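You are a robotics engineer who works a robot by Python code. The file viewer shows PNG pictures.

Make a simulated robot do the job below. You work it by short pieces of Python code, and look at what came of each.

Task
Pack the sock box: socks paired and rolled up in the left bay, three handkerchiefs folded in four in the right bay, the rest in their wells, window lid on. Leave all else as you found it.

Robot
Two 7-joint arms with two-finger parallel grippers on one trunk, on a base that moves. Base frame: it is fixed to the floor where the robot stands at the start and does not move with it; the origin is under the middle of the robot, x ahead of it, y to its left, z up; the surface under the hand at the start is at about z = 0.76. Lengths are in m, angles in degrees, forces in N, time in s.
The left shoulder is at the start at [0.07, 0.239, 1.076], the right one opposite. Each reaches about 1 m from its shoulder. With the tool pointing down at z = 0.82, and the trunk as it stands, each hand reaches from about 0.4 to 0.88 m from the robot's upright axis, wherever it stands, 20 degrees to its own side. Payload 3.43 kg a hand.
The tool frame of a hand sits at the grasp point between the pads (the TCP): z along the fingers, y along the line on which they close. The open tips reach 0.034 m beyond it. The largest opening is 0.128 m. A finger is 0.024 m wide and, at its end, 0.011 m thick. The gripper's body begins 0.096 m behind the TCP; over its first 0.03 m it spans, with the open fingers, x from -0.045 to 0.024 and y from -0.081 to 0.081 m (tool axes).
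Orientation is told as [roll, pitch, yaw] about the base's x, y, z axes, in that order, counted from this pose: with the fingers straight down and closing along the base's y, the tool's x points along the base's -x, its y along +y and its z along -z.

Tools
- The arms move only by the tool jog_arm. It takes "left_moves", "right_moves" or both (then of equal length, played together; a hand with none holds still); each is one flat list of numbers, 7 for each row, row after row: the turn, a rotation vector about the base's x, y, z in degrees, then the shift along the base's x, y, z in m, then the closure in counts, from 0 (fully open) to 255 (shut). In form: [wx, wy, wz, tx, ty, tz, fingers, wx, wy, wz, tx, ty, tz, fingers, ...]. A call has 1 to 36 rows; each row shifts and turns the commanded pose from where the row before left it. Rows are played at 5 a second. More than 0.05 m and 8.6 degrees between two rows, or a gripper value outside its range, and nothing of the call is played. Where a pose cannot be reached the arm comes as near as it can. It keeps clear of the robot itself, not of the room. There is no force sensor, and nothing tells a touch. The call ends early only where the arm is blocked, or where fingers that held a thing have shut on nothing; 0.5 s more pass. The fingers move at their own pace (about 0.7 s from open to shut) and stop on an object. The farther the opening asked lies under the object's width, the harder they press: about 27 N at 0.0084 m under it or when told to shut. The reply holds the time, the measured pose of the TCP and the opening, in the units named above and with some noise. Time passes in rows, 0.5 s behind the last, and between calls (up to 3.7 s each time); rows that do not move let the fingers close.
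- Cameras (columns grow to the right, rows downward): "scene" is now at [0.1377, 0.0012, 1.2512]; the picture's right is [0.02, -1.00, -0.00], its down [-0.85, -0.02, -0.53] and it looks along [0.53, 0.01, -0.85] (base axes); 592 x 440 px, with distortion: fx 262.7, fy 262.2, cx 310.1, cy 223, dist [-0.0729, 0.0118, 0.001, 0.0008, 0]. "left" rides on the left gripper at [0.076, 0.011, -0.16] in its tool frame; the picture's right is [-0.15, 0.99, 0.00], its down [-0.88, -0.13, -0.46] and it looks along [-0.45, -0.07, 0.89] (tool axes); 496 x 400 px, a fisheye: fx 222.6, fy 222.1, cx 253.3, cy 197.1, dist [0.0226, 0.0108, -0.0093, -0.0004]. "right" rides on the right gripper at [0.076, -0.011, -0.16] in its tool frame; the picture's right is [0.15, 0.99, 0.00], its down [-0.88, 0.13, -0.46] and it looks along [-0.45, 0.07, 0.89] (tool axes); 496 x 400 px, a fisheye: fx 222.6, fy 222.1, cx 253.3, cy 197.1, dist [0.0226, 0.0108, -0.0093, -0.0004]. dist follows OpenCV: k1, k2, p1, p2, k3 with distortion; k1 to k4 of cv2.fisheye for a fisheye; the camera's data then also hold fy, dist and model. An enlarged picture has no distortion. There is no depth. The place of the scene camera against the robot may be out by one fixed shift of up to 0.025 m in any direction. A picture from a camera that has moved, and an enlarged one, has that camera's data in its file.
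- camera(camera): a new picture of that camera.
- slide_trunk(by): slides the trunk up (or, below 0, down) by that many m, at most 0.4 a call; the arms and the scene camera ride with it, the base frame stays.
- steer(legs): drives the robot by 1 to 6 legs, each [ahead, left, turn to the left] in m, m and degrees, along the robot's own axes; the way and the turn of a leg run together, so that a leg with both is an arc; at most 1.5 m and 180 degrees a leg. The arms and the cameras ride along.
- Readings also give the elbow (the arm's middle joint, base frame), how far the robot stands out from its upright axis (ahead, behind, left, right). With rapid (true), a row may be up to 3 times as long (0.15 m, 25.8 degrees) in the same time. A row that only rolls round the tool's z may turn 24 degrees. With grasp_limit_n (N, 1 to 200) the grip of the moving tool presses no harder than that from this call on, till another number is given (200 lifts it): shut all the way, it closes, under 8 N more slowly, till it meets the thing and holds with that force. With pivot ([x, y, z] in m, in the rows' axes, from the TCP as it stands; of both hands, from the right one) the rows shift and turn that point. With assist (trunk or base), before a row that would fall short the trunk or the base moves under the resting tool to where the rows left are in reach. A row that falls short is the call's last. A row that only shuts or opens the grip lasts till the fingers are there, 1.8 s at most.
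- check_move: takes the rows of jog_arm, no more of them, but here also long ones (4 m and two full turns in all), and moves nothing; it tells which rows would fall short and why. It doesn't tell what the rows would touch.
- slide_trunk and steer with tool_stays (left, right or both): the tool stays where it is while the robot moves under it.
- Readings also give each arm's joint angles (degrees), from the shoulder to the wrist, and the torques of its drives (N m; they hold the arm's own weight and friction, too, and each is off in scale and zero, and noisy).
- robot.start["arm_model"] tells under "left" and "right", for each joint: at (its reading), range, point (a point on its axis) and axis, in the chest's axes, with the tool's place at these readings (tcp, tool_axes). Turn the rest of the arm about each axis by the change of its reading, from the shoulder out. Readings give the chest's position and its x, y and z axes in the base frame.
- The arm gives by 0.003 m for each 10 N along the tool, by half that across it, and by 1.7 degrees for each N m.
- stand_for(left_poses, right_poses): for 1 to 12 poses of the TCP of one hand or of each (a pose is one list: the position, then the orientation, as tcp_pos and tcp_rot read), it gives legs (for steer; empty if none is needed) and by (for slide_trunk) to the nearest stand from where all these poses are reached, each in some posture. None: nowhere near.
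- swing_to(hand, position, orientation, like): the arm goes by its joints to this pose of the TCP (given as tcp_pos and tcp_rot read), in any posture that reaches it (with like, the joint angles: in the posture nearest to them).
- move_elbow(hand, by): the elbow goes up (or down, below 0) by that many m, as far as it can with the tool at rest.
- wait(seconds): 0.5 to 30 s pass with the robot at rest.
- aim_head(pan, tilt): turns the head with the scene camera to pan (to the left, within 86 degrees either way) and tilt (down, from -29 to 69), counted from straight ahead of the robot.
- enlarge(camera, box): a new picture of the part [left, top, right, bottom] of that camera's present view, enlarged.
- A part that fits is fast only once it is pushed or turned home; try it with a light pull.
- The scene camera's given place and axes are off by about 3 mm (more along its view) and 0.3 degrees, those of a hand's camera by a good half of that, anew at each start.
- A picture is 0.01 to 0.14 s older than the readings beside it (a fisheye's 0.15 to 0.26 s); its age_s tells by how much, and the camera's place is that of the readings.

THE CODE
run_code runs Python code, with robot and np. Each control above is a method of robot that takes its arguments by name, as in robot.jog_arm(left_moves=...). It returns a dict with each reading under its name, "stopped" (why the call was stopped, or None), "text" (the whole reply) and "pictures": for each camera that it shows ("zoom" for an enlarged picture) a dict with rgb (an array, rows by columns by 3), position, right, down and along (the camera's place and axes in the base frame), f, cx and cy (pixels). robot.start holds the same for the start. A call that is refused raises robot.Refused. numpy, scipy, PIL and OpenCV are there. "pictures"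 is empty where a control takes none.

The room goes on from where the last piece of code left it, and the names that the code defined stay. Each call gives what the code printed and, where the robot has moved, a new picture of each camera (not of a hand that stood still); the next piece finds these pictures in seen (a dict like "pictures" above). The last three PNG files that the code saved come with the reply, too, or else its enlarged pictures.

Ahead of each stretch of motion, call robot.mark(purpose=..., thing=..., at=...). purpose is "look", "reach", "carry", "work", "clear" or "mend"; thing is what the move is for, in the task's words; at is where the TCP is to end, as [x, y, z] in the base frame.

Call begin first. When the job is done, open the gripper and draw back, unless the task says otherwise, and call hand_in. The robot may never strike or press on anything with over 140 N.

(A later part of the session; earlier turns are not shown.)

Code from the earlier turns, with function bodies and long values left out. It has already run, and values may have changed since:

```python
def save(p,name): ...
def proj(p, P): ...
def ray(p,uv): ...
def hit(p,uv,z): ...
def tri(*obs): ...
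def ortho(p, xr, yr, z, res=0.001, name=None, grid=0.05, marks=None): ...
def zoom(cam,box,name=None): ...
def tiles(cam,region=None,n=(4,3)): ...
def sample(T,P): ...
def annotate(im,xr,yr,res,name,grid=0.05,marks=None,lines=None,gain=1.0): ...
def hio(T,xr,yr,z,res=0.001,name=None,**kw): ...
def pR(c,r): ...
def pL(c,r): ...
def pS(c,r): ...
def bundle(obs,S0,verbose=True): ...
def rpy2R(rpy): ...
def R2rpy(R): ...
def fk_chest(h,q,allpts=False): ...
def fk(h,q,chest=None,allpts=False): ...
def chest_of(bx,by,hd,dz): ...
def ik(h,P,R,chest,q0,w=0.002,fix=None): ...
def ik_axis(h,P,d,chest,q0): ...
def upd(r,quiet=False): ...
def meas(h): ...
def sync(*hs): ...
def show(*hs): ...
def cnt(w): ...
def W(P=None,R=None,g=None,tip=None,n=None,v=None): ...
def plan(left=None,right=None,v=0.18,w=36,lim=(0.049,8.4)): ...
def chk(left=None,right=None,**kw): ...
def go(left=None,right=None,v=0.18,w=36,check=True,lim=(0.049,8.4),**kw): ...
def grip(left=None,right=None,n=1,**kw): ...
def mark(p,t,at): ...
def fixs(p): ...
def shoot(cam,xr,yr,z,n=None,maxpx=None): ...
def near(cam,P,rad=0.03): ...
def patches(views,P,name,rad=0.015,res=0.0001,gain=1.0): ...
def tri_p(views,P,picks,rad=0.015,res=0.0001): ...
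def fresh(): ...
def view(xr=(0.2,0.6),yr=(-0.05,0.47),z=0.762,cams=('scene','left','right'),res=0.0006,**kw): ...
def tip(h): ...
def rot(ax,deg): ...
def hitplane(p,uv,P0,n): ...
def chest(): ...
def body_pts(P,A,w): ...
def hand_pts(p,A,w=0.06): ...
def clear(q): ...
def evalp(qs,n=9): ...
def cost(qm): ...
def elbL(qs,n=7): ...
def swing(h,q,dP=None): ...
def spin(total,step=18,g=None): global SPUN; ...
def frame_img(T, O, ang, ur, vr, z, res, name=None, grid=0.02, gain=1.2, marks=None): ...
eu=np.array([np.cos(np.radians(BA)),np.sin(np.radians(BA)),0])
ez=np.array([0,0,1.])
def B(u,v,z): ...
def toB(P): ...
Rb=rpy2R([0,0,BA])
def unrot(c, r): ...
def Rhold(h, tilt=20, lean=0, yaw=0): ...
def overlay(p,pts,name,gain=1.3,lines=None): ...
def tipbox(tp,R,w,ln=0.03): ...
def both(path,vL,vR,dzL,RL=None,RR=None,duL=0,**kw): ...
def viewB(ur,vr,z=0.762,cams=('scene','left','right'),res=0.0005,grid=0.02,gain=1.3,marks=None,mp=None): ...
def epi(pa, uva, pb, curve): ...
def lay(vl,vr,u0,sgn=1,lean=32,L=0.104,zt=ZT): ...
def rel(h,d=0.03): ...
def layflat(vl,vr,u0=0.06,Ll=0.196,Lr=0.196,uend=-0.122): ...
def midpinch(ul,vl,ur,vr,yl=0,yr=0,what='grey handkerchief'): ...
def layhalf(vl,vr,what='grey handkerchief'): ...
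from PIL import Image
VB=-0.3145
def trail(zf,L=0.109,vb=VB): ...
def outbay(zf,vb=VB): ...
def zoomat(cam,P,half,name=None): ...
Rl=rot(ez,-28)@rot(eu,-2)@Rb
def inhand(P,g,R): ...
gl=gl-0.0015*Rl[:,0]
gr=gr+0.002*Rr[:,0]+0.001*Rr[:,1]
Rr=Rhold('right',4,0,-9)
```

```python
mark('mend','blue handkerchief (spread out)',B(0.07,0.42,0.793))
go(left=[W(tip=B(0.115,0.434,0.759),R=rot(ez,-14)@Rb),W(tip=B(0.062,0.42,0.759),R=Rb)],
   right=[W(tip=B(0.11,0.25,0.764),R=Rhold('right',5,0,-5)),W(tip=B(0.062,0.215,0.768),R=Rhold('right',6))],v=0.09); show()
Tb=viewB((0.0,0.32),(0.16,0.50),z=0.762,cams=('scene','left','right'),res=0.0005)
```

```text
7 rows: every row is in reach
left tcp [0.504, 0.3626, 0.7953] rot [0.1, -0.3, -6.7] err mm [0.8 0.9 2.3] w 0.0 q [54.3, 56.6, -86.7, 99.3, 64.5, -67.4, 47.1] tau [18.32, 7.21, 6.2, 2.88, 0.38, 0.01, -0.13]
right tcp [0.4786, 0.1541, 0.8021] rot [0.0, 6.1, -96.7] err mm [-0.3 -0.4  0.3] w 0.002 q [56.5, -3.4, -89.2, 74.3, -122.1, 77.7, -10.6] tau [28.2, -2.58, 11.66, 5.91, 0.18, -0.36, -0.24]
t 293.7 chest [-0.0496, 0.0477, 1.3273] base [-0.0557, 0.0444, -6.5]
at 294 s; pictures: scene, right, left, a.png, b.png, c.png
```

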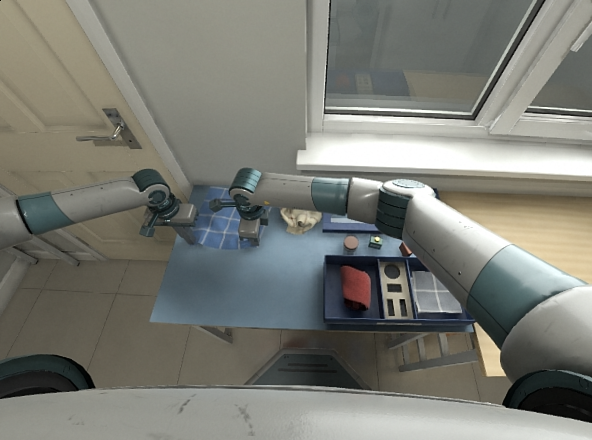

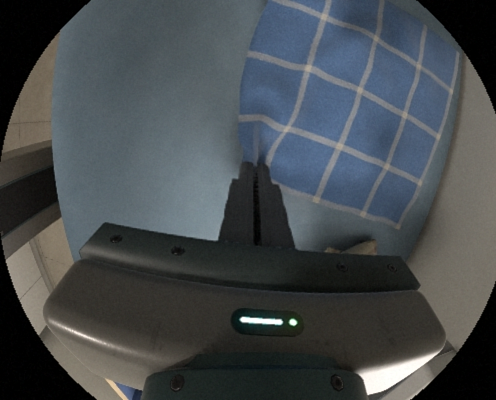

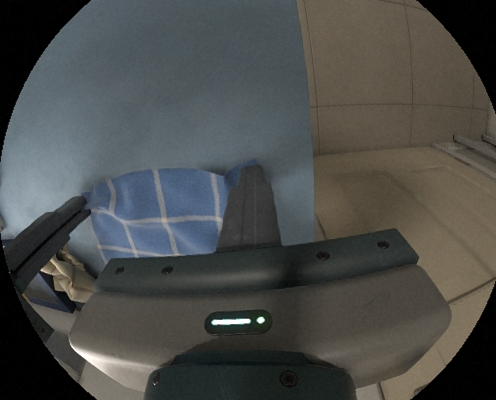

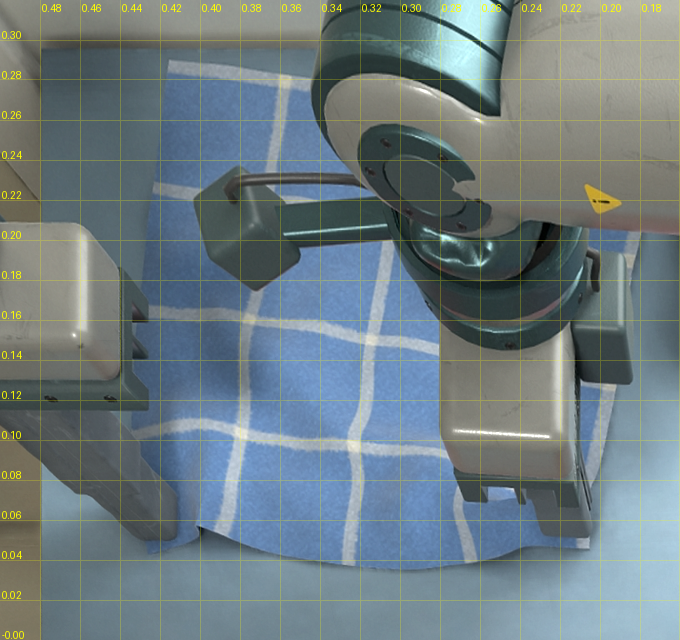

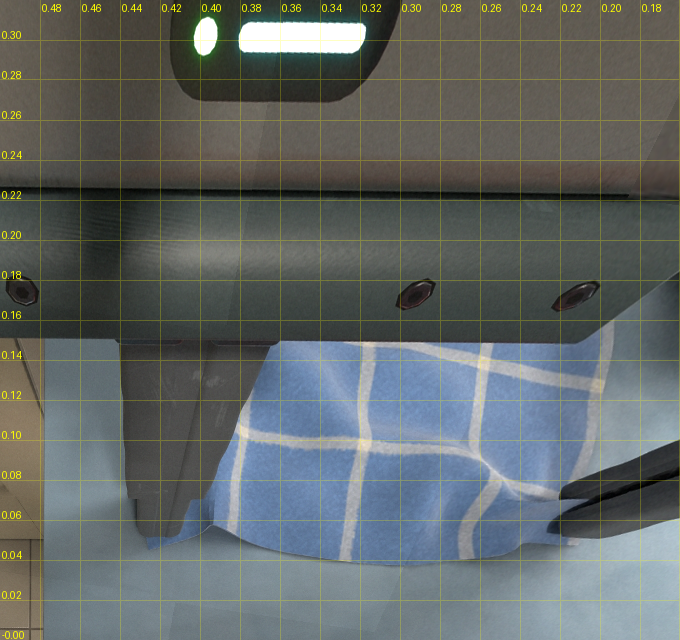

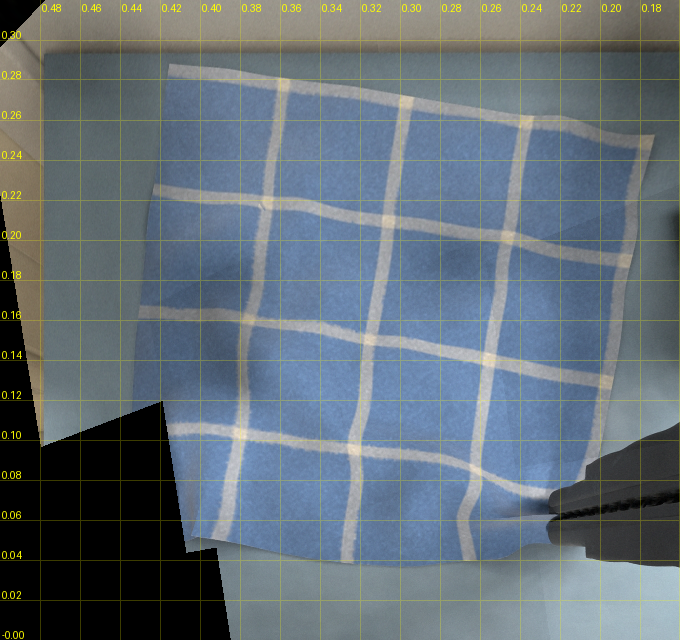

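```python
mark('reach','blue handkerchief (middle line)',B(0.165,0.415,0.792))
tr=toB(tip('right'))
L=[W(tip=B(0.062,0.42,0.775),n=2),W(tip=B(0.08,0.42,0.80),R=rot(ez,18)@Rb,g=0.012),W(tip=B(0.16,0.416,0.795),R=Rhold('left',2,0,-7),g=0.036)]
Rr_=[W(tip=B(0.058,0.213,0.772),g=0.03,n=2),W(tip=B(0.065,0.212,0.80),R=Rhold('right',4,0,-2),g=0.036),W(tip=B(0.13,0.209,0.795),R=Rhold('right',2,0,-8))]
go(left=L,right=Rr_,w=42); show()
Tb=viewB((0.0,0.32),(0.16,0.50),z=0.761,cams=('scene','left','right'),res=0.0005)
```

```text
13 rows: every row is in reach
left tcp [0.6005, 0.3481, 0.8296] rot [0.4, 1.9, 76.4] err mm [0.2 0.6 0.6] w 0.036 q [56.3, 48.3, -75.8, 83.2, 71.1, -75.4, 117.0] tau [23.12, 5.8, 8.61, 2.91, 0.09, 0.19, -0.07]
right tcp [0.546, 0.1439, 0.8297] rot [-0.2, 2.1, -104.8] err mm [0.1 0.9 0.7] w 0.037 q [61.3, -8.0, -86.4, 60.9, -118.1, 80.6, -11.9] tau [30.65, -2.44, 10.62, 5.47, 0.05, -0.04, -0.16]
t 296.8 chest [-0.0488, 0.0479, 1.3254] base [-0.0557, 0.0444, -6.5]
at 297 s; pictures: scene, right, left, a.png, b.png, c.png
```

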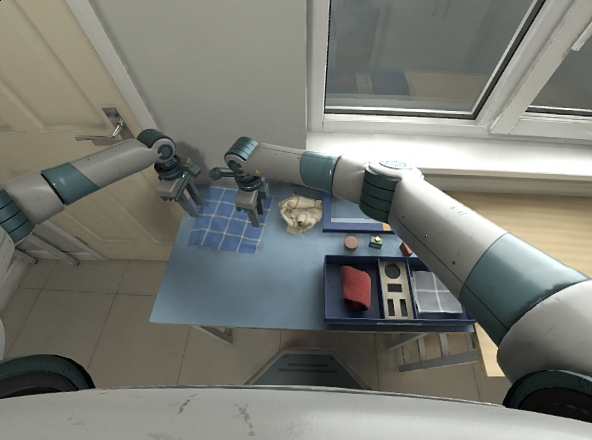

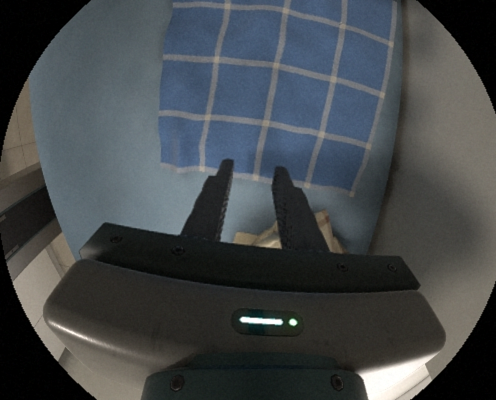

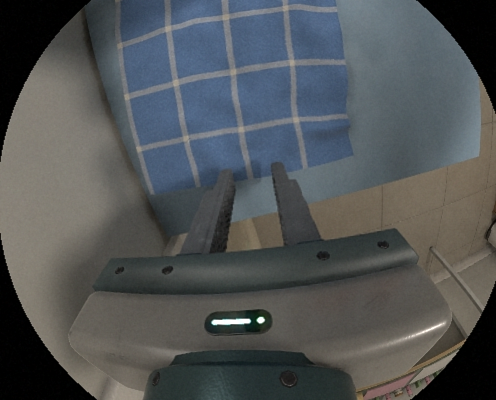

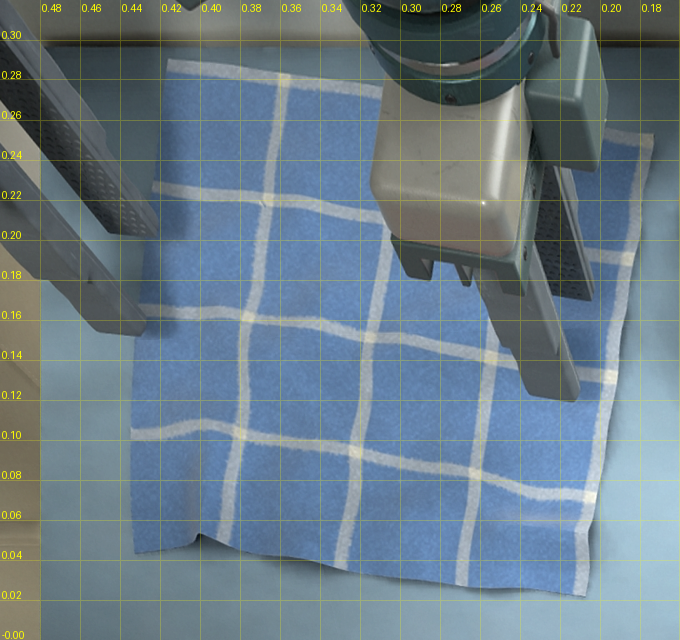

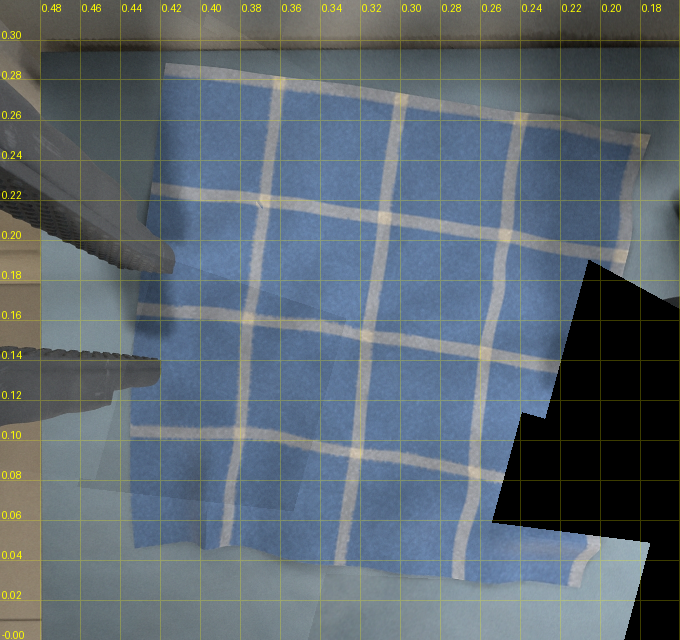

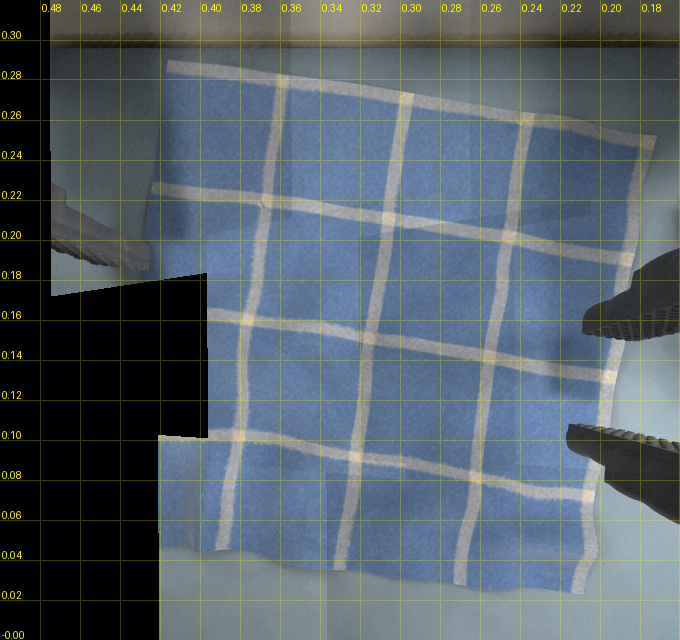

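```python
gl=B(0.167,0.415,0.758); gr=B(0.137,0.208,0.758)
go(left=[W(tip=gl+[0,0,0.012]),W(tip=gl,n=2)],right=[W(tip=gr+[0,0,0.012],R=Rhold('right',2,0,-9)),W(tip=gr,n=2)],v=0.1)
mark('work','blue handkerchief (first fold)',B(0.03,0.35,0.93))
grip(left=0,right=0); show()
zoom('left',[190,110,310,230],'a.png'); zoom('right',[195,110,315,230],'b.png')
```

```text
4 rows: every row is in reach
left tcp [0.6073, 0.3463, 0.7955] rot [0.0, 1.8, 76.2] err mm [0.1 0.7 3.5] w 0.002 q [54.9, 45.7, -77.2, 77.6, 70.3, -71.6, 114.7] tau [21.61, 4.66, 5.77, 2.53, 0.35, 0.03, -0.08]
right tcp [0.553, 0.142, 0.795] rot [0.1, 1.9, -105.6] err mm [0.3 0.8 3. ] w 0.002 q [59.3, -10.1, -87.6, 53.5, -119.0, 76.6, -15.0] tau [25.58, -1.21, 7.07, 4.4, 0.11, -0.03, -0.2]
t 299.9 chest [-0.0502, 0.0474, 1.3261] base [-0.0557, 0.0444, -6.5]
at 300 s; pictures: scene, right, left, a.png, b.png
```

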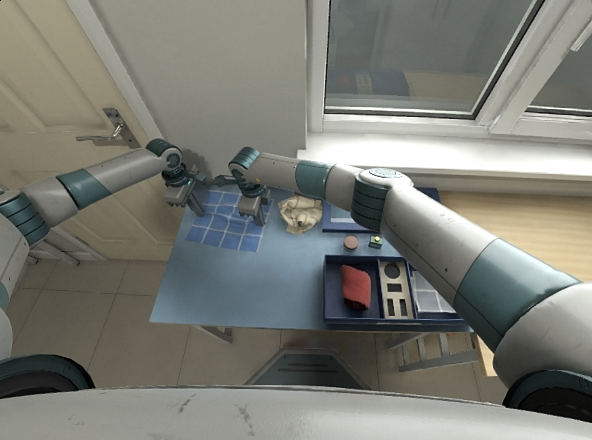

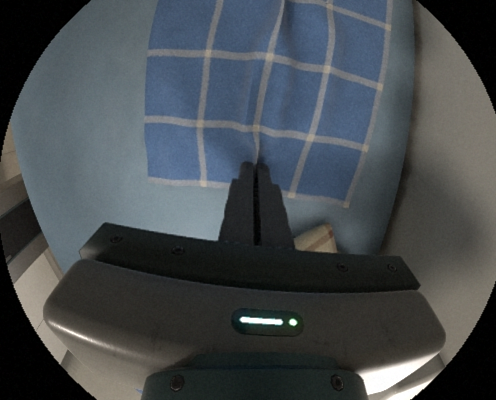

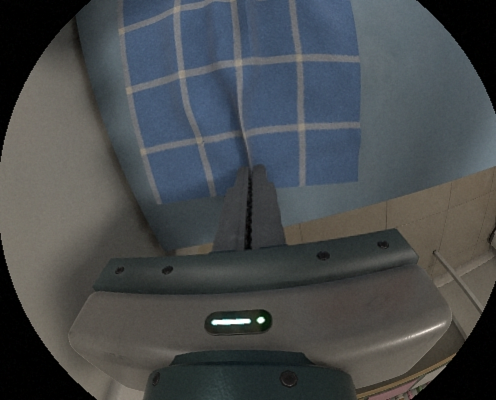

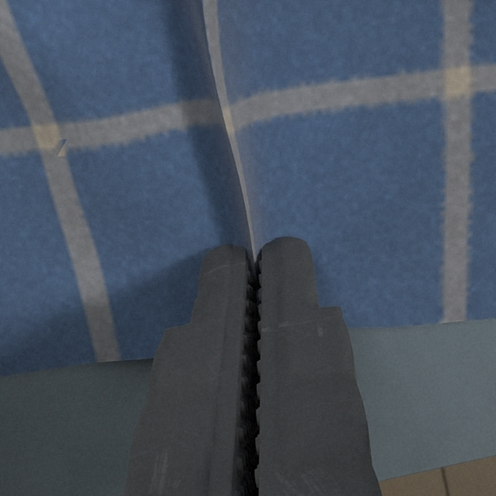

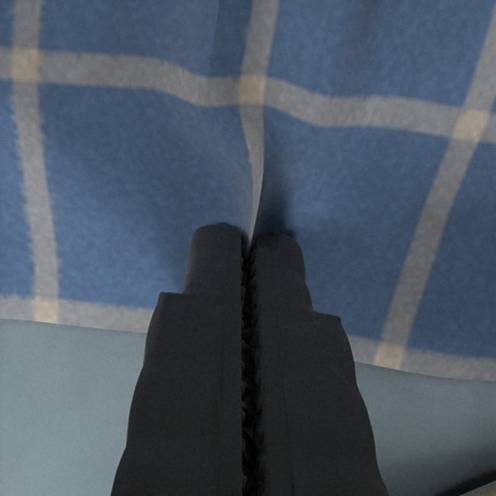

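```python
vl,vr=0.345,0.134
go(left=[W(tip=B(0.164,0.415,0.81),R=Rhold('left',3,0,-7)),W(tip=B(0.12,0.40,0.882),R=Rhold('left',5,0,-5)),W(tip=B(-0.02,0.357,0.89),R=Rhold('left',6,0,-1)),W(tip=B(-0.078,vl,0.88),R=Rhold('left',6))],
   right=[W(tip=B(0.135,0.207,0.81),R=Rhold('right',3,0,-8)),W(tip=B(0.10,0.1905,0.882),R=Rhold('right',5,0,-5)),W(tip=B(-0.024,0.1462,0.89),R=Rhold('right',6,0,-1)),W(tip=B(-0.078,vr,0.88),R=Rhold('right',6))],v=0.16); show()
zoom('scene',[170,215,320,325],'a.png')
```

```text
12 rows: every row is in reach
left tcp [0.3558, 0.3083, 0.9148] rot [0.2, 6.0, 83.3] err mm [-0.   1.3  1. ] w 0.002 q [48.9, 67.8, -76.5, 134.8, 64.1, -77.7, 156.3] tau [13.23, 9.5, 6.4, 3.94, 0.24, 0.37, -0.02]
right tcp [0.3305, 0.0904, 0.9141] rot [0.0, 6.0, -96.8] err mm [0.  0.1 0.3] w 0.002 q [59.0, 8.2, -89.2, 116.9, -121.2, 94.3, 16.0] tau [23.52, -0.03, 12.29, 5.76, 0.17, -0.32, -0.24]
t 302.9 chest [-0.0502, 0.0475, 1.3271] base [-0.0557, 0.0444, -6.5]
at 303 s; pictures: scene, right, left, a.png
```

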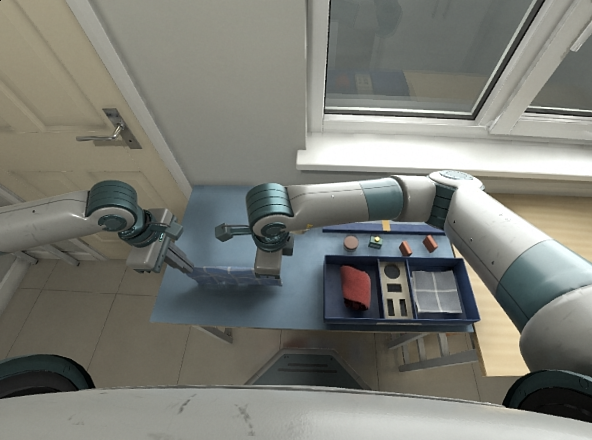

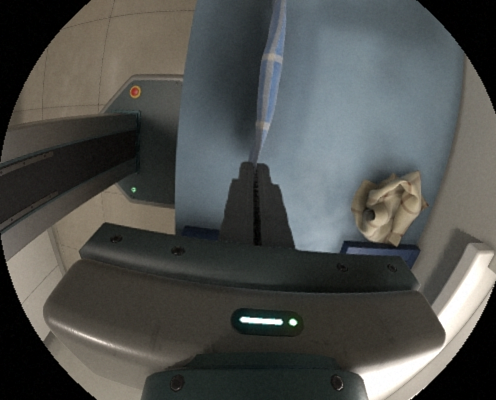

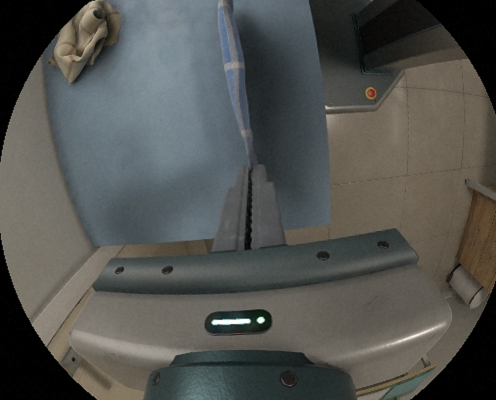

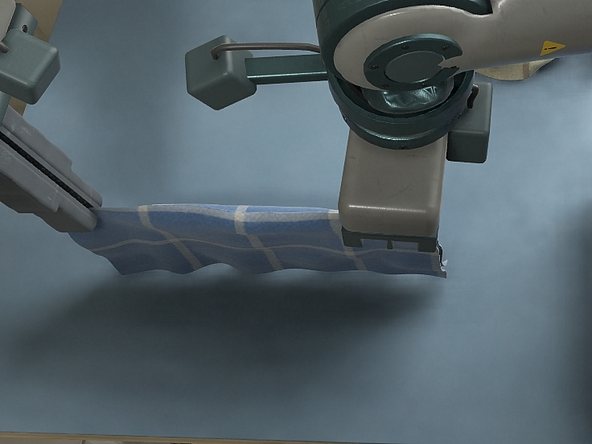

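```python
def layhalf2(vl,vr,what):
    l,r=lay(vl,vr,-0.082)
    go(left=l,right=r,v=0.12)
    vm=(vl+vr)/2
    mark('clear',what,B(0.045,vm,0.85))
    go(left=rel('left')+[W(tip=B(0.065,vl+0.05,0.84),R=Rhold('left',10,18)),W(tip=B(0.06,0.44,0.86),R=Rhold('left',12,5))],
       right=rel('right')+[W(tip=B(0.048,vr+0.04,0.82),R=Rhold('right',0,12,35),g=0.04),W(tip=B(0.045,vm,0.805),R=Rb,g=0.054)],w=42); show()
layhalf2(vl,vr,'blue handkerchief')
Tb=viewB((-0.10,0.10),(0.09,0.39),z=0.763,cams=('scene','left','right'),res=0.0004)
```

```text
10 rows: every row is in reach
17 rows: every row is in reach
left tcp [0.5071, 0.3895, 0.8939] rot [5.4, 12.0, 84.5] err mm [-0.1  1.1  0.8] w 0.02 q [53.0, 63.9, -70.9, 99.2, 85.1, -76.0, 121.9] tau [18.3, 9.03, 8.86, 3.16, 0.49, 0.21, 0.0]
right tcp [0.4647, 0.1845, 0.8397] rot [-0.1, 0.1, -6.7] err mm [-0.6  0.1  0.7] w 0.0552 q [66.1, -10.1, -99.1, 72.7, -111.6, 79.0, -92.9] tau [28.48, -1.62, 12.29, 4.68, 0.16, 0.04, -0.15]
t 312.8 chest [-0.0493, 0.0484, 1.3267] base [-0.0557, 0.0444, -6.5]
at 313 s; pictures: scene, right, left, a.png, b.png, c.png
```

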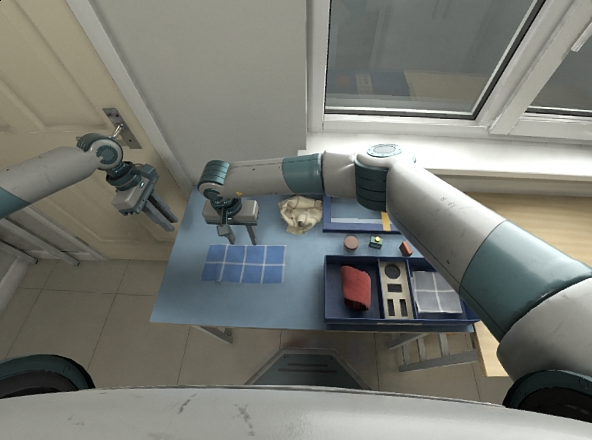

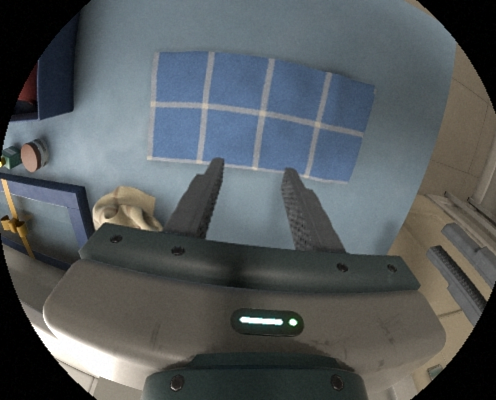

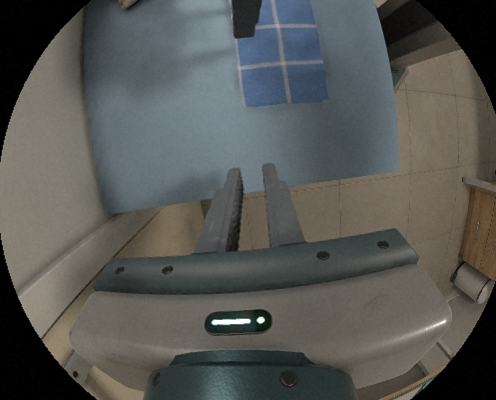

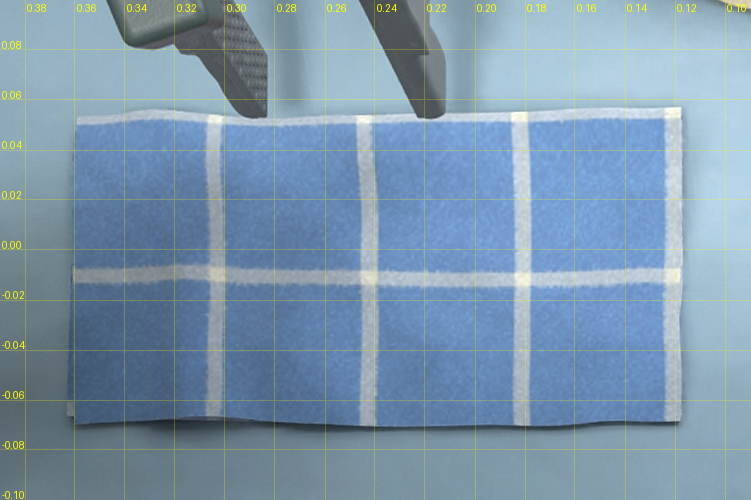

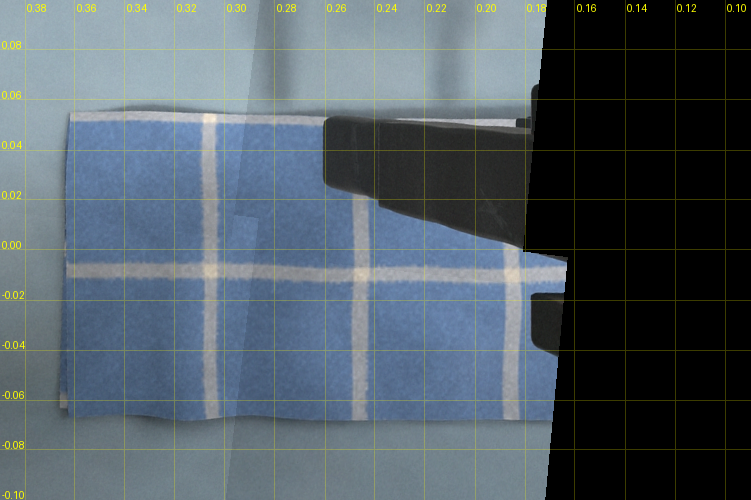

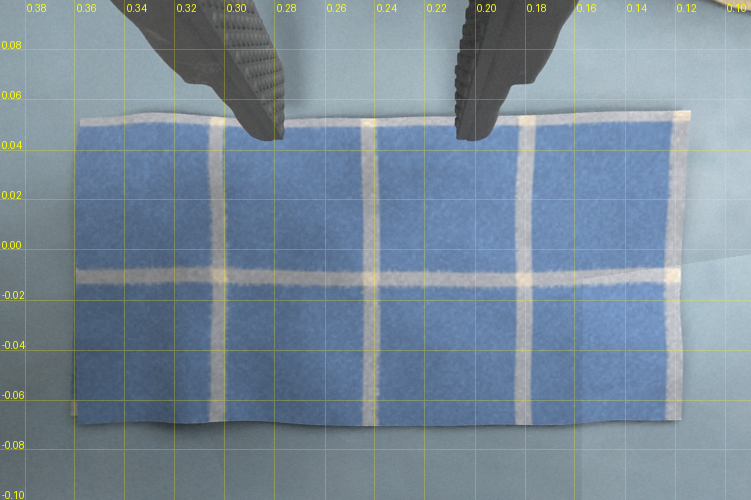

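```python
vm=0.239
mark('work','blue handkerchief (second fold)',B(-0.008,vm,0.7965))
go(right=[W(tip=B(0.042,vm,0.772)),W(tip=B(0.042,vm,0.7592),n=2)],v=0.1)
grip(right=0); show('right')
zoom('right',[150,40,360,210],'a.png'); zoom('scene',[185,215,305,305],'b.png')
```

```text
4 rows: every row is in reach
right tcp [0.4618, 0.1848, 0.7949] rot [0.0, 0.4, -6.7] err mm [-0.5  0.6  1.7] w 0.005 q [62.6, -11.3, -101.4, 67.4, -113.1, 75.3, -95.3] tau [25.82, -2.3, 10.18, 4.23, 0.15, -0.21, -0.2]
t 319.7 chest [-0.0497, 0.0483, 1.3267] base [-0.0557, 0.0444, -6.5]
at 320 s; pictures: scene, right, a.png, b.png
```

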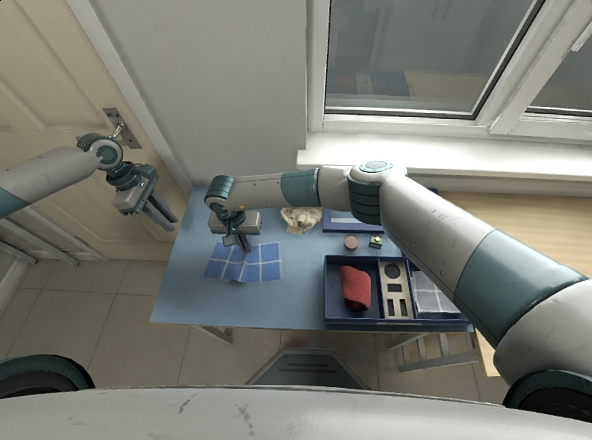

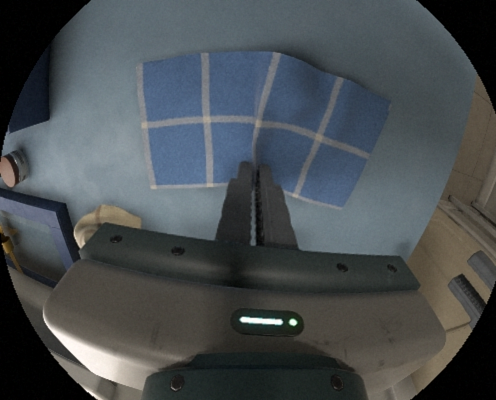

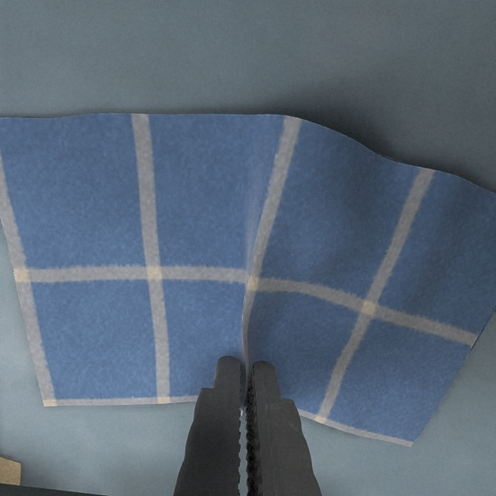

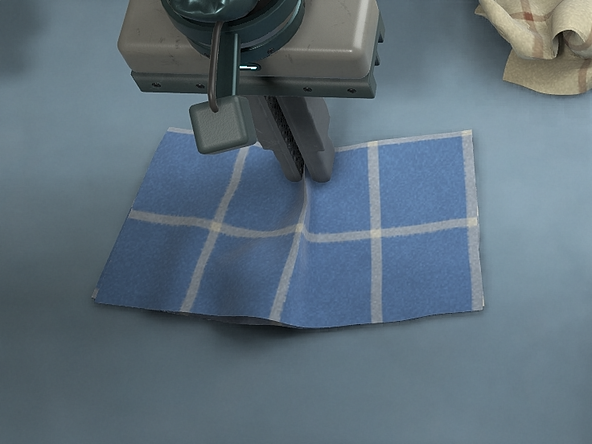

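```python
go(right=[W(tip=B(0.040,vm,0.7655),g=0.03,n=2),W(tip=B(-0.002,vm+0.001,0.7655),g=0.036),W(tip=B(-0.007,vm+0.001,0.7625),n=1)],v=0.09)
zoom('right',[150,60,360,230],'a.png')
grip(right=0); show('right')
zoom('right',[150,60,360,230],'b.png'); zoom('scene',[185,215,305,305],'c.png')
```

```text
6 rows: every row is in reach
right tcp [0.4128, 0.1905, 0.7968] rot [-0.2, 0.0, -6.6] err mm [-0.9 -0.4  0.3] w 0.0028 q [62.0, -10.3, -103.4, 76.6, -115.9, 77.0, -86.5] tau [25.23, -2.75, 11.56, 4.58, 0.16, -0.06, -0.24]
t 322.1 chest [-0.0496, 0.0484, 1.3267] base [-0.0557, 0.0444, -6.5]
at 322 s; pictures: scene, right, a.png, b.png, c.png
```

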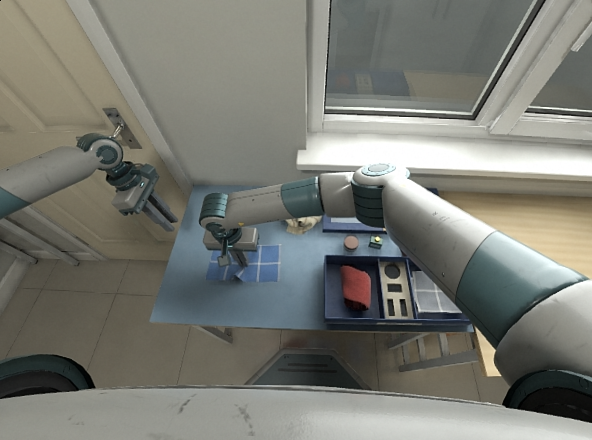

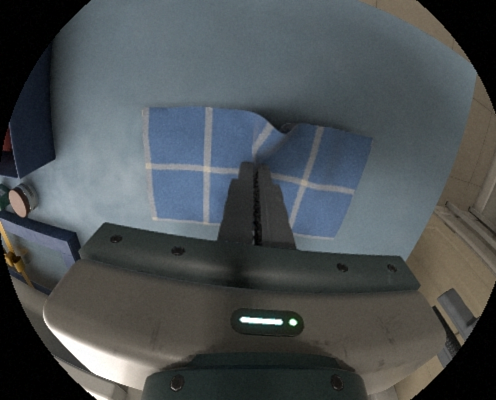

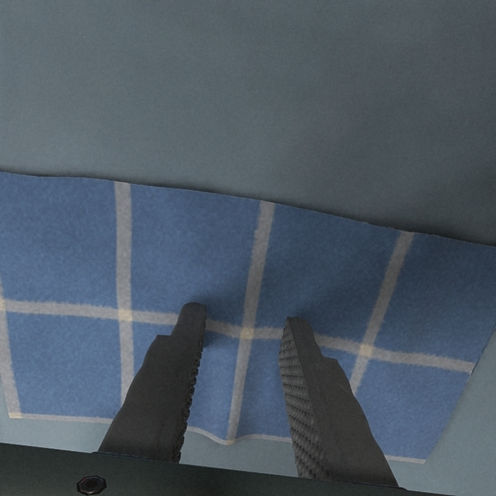

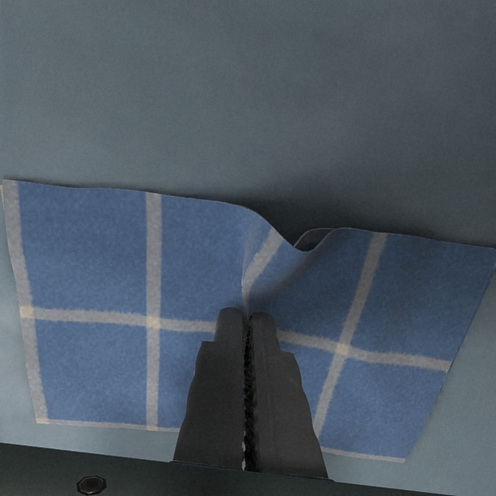

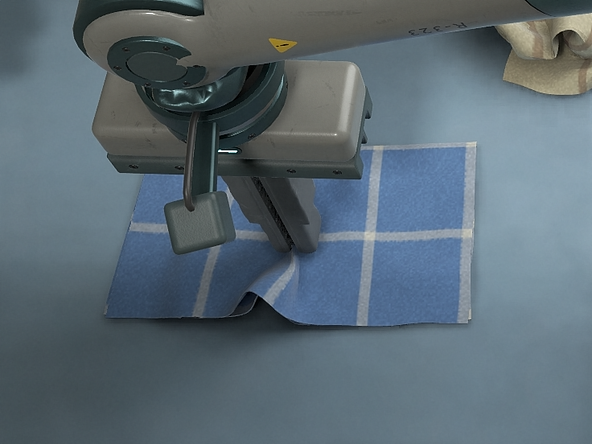

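```python
go(right=[W(tip=B(-0.007,vm+0.001,0.80),n=3)],v=0.08); show('right')
zoom('right',[150,60,360,230],'a.png'); zoom('scene',[185,215,305,305],'b.png')
```

```text
3 rows: every row is in reach
right tcp [0.4128, 0.1903, 0.8346] rot [-0.2, -0.1, -6.7] err mm [-0.9 -0.6  0.6] w 0.0028 q [65.0, -9.7, -101.6, 81.1, -113.8, 79.9, -84.3] tau [27.24, -2.06, 12.75, 5.01, 0.17, 0.14, -0.18]
t 323.2 chest [-0.0495, 0.0484, 1.3267] base [-0.0557, 0.0444, -6.5]
at 323 s; pictures: scene, right, a.png, b.png
```

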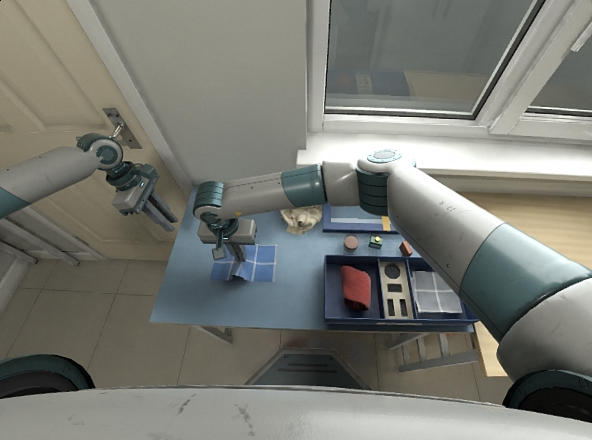

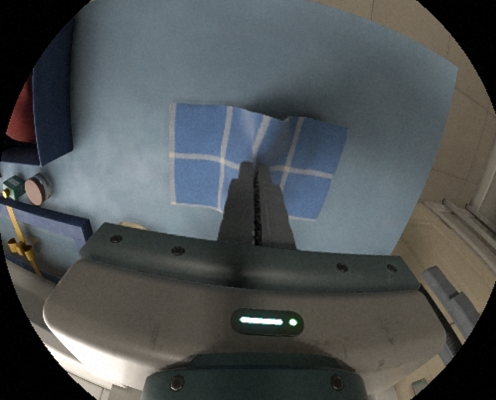

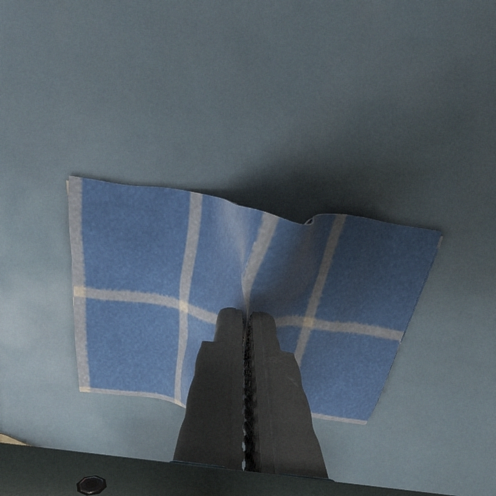

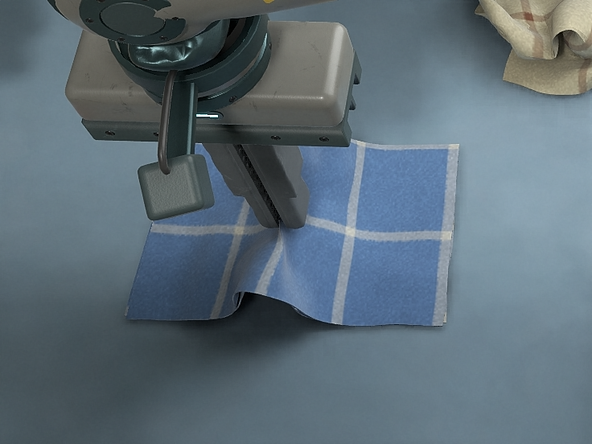

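```python
mark('carry','blue handkerchief',B(-0.13,VB,0.815))
go(right=[W(tip=B(-0.008,vm,0.875)),W(tip=B(-0.015,0.17,0.938),R=rot(ez,-8)@Rb)],v=0.14); show('right')
zoom('scene',[215,195,315,295],'a.png')
```

```text
7 rows: every row is in reach
right tcp [0.3969, 0.1223, 0.9725] rot [-0.2, 0.1, -14.5] err mm [-0.7  0.   0.5] w 0.0028 q [74.7, 0.4, -92.3, 103.6, -105.5, 91.4, -68.6] tau [28.42, -0.24, 13.71, 3.74, 0.19, 0.09, -0.14]
t 325.1 chest [-0.0495, 0.0477, 1.3259] base [-0.0557, 0.0444, -6.5]
at 325 s; pictures: scene, right, a.png
```

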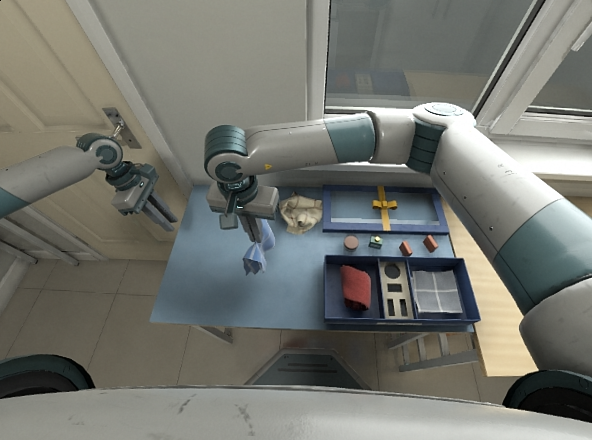

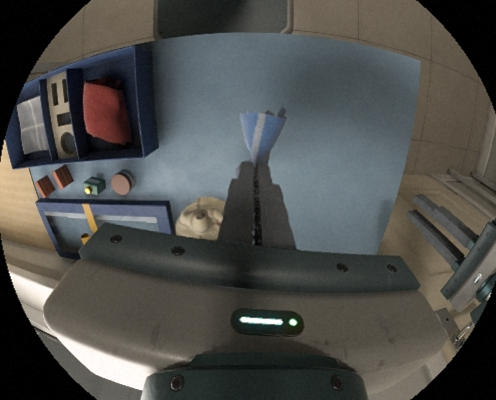

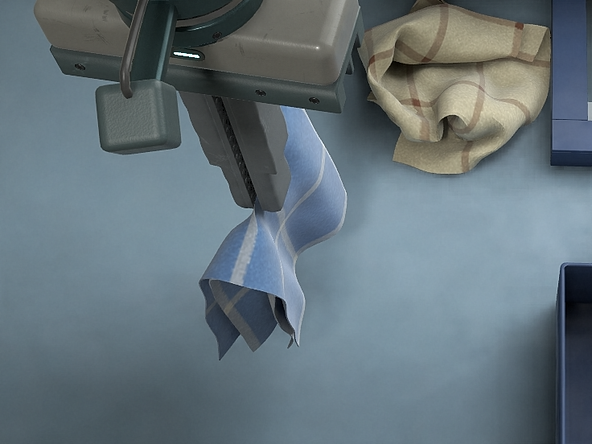

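```python
zoom('scene',[232,238,284,282],'a.png')
p=robot.camera(camera='left')['pictures']['left']
Image.fromarray(p['rgb']).resize((992,800),Image.LANCZOS).save('b.png')
zoom('right',[215,85,315,175],'c.png')
```

```text
at 327 s; pictures: a.png, b.png, c.png
```

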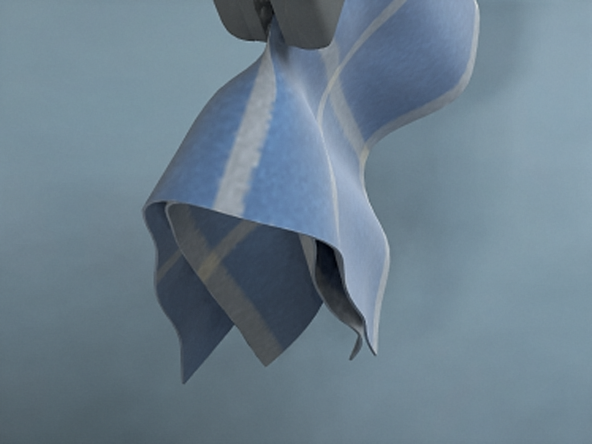

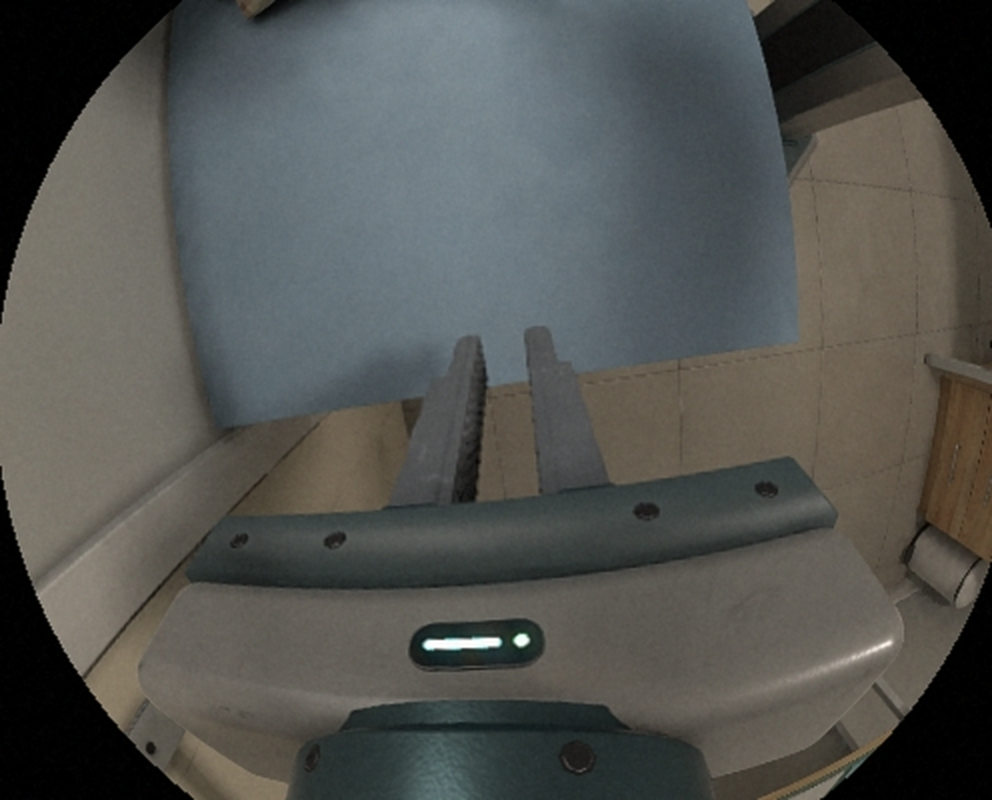

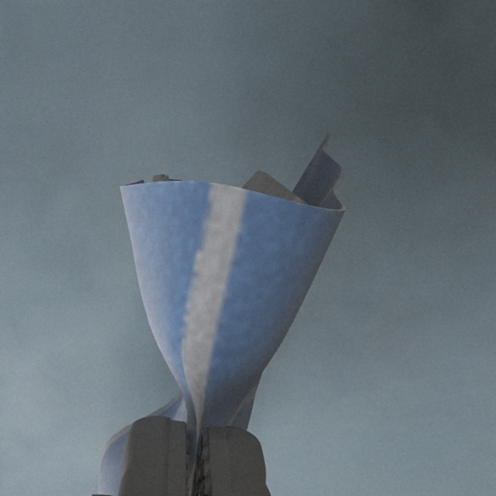

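```python
path=[W(tip=B(-0.02,0.0,0.955),R=rot(ez,-36)@Rb),W(tip=B(-0.027,-0.22,0.955),R=rot(ez,-76)@Rb),W(tip=B(-0.030,VB,0.938),R=Rhold('right',0))]
go(right=path,v=0.18); show('right')
zs=fixs(zoom('scene',[400,220,500,300],'a.png')); zr=zoom('right',[190,70,320,190],'b.png')
```

```text
15 rows: every row is in reach
right tcp [0.3257, -0.358, 0.9728] rot [-0.3, -0.3, -96.5] err mm [-0.8 -0.8  0.8] w 0.0028 q [64.5, 70.4, -81.6, 130.6, -106.7, 83.9, -29.5] tau [16.93, 7.35, 12.21, 3.72, 0.15, -0.12, -0.14]
t 330.1 chest [-0.0505, 0.0455, 1.3269] base [-0.0557, 0.0444, -6.5]
at 330 s; pictures: scene, right, a.png, b.png
```

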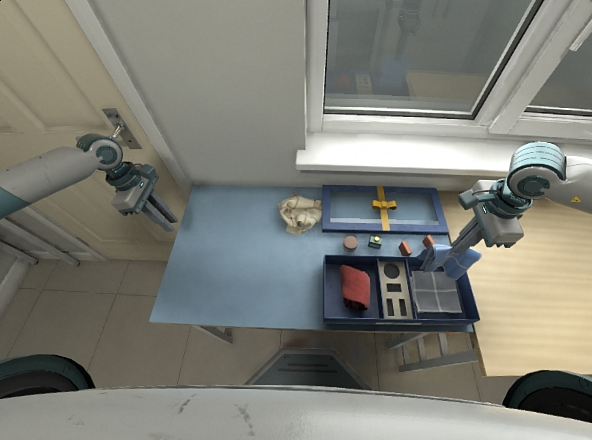

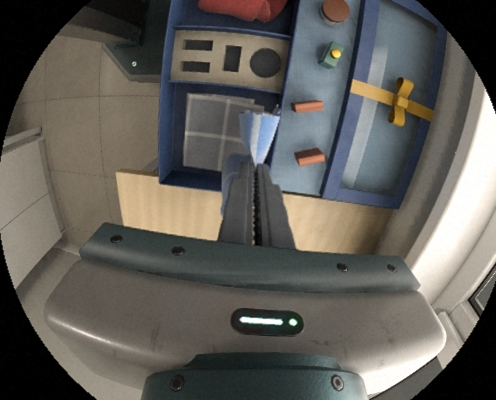

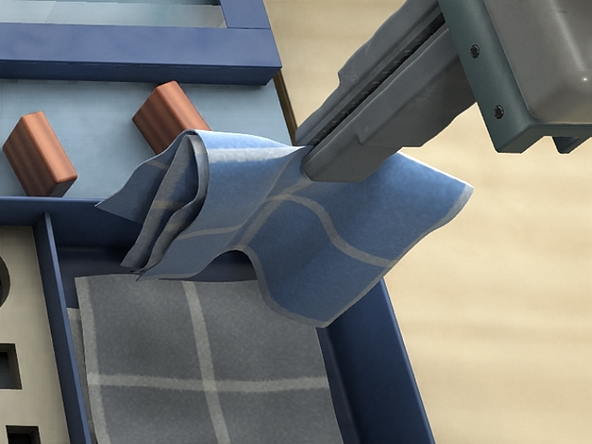

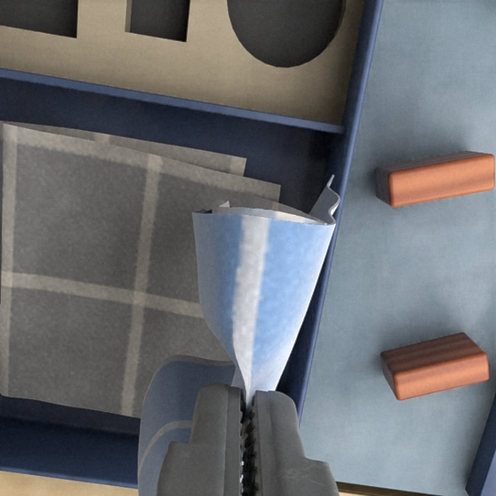

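```python
for uv in [(323,326),(270,305),(97,206),(135,278),(124,266),(473,188),(192,131),(240,250)]:
    print(uv,[np.round(toB(hit(zs,uv,z)),3) for z in (0.828,0.84,0.935)])
print(np.round(toB(tri((zs,(97,206)),(zr,(332,175)))[0]),3))
for a,b in [((40,112),(480,152)),((170,82),(470,333))]:
    X,e=tri((zs,a),(zr,b)); print(np.round(toB(X),3),e)
```

```text
(323, 326) [array([-0.07 , -0.357,  0.828]), array([-0.075, -0.35 ,  0.84 ]), array([-0.111, -0.294,  0.935])]
(270, 305) [array([-0.06 , -0.333,  0.828]), array([-0.065, -0.326,  0.84 ]), array([-0.102, -0.274,  0.935])]
(97, 206) [array([-0.008, -0.256,  0.828]), array([-0.014, -0.251,  0.84 ]), array([-0.058, -0.21 ,  0.935])]
(135, 278) [array([-0.048, -0.268,  0.828]), array([-0.053, -0.263,  0.84 ]), array([-0.091, -0.22 ,  0.935])]
(124, 266) [array([-0.041, -0.264,  0.828]), array([-0.046, -0.258,  0.84 ]), array([-0.086, -0.216,  0.935])]
(473, 188) [array([ 0.008, -0.457,  0.828]), array([ 0.002, -0.448,  0.84 ]), array([-0.045, -0.378,  0.935])]
(192, 131) [array([ 0.038, -0.316,  0.828]), array([ 0.031, -0.31 ,  0.84 ]), array([-0.02 , -0.26 ,  0.935])]
(240, 250) [array([-0.031, -0.325,  0.828]), array([-0.036, -0.319,  0.84 ]), array([-0.077, -0.268,  0.935])]
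[-0.009 -0.253  0.833]
[ 0.046 -0.236  0.829] [0.0004, 0.0004]
[ 0.053 -0.297  0.855] [0.0002, 0.0002]
at 330 s; pictures: none, as the robot has not moved
```

```python
def wipein(zf,vb=VB):
    return [W(tip=B(0.052,vb,0.937)),W(tip=B(0.05,vb,0.914),n=2),W(tip=B(0.018,vb,0.893)),W(tip=B(-0.045,vb,0.85),R=Rhold('right',0,-5)),W(tip=B(-0.092,vb,0.806),R=Rhold('right',0,-11)),W(tip=B(-0.130,vb,zf+0.013),R=Rhold('right',0,-15))]
go(right=wipein(0.768),v=0.11); show('right')
zoom('scene',[385,235,495,335],'a.png')
zoom('right',[170,80,400,260],'b.png')
```

```text
19 rows: every row is in reach
right tcp [0.218, -0.3445, 0.8148] rot [14.8, 0.0, -96.5] err mm [-0.4  0.   1. ] w 0.0028 q [36.4, 73.5, -94.3, 136.1, -160.7, 63.6, -7.5] tau [8.08, 11.02, 7.13, 7.85, -0.06, 0.02, -0.14]
t 335.9 chest [-0.0513, 0.0454, 1.327] base [-0.0557, 0.0444, -6.5]
at 336 s; pictures: scene, right, a.png, b.png
```

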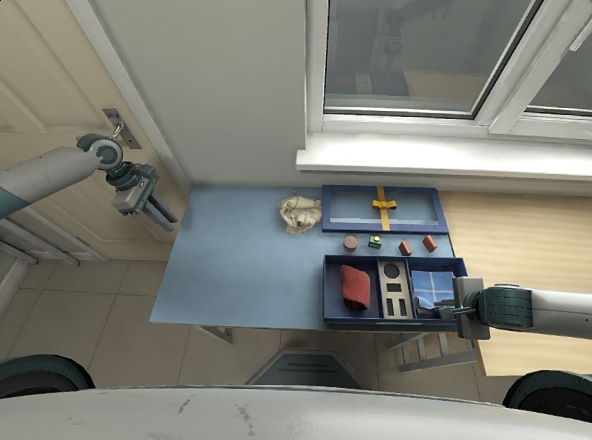

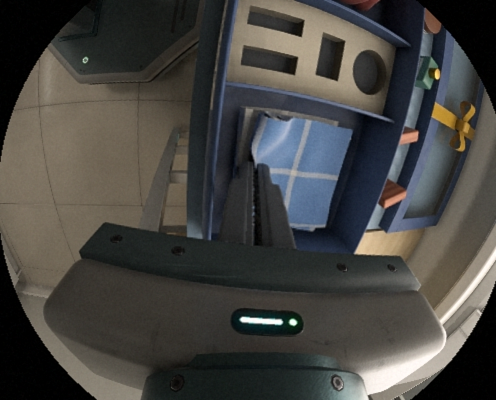

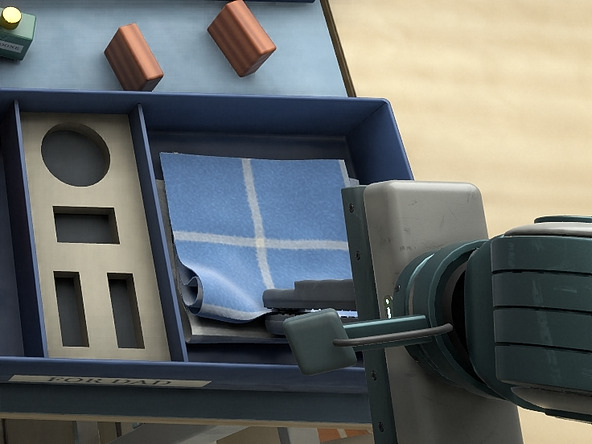

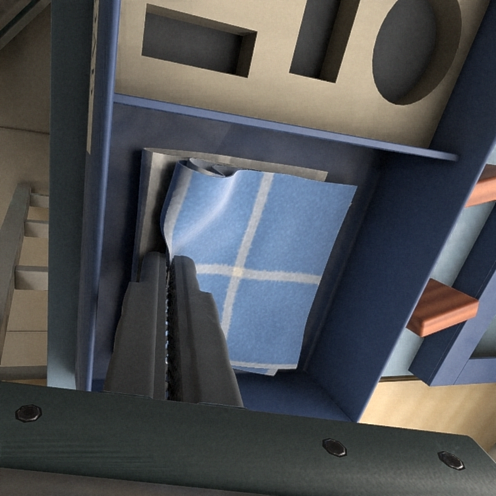

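```python
mark('clear','blue handkerchief',B(-0.05,VB+0.08,0.91))
go(right=outbay(0.768),v=0.15); show('right')
zoom('scene',[385,245,495,335],'a.png')
zoom('scene',[270,185,335,240],'b.png')
```

```text
10 rows: every row is in reach
right tcp [0.3156, -0.2753, 0.9102] rot [0.0, 0.0, -96.6] err mm [-0.3  0.1  1.2] w 0.0356 q [57.8, 59.1, -85.4, 132.4, -117.9, 84.1, -15.7] tau [17.35, 6.46, 10.48, 5.14, 0.07, -0.14, -0.16]
t 339.3 chest [-0.0504, 0.0457, 1.3267] base [-0.0557, 0.0444, -6.5]
at 339 s; pictures: scene, right, a.png, b.png
```

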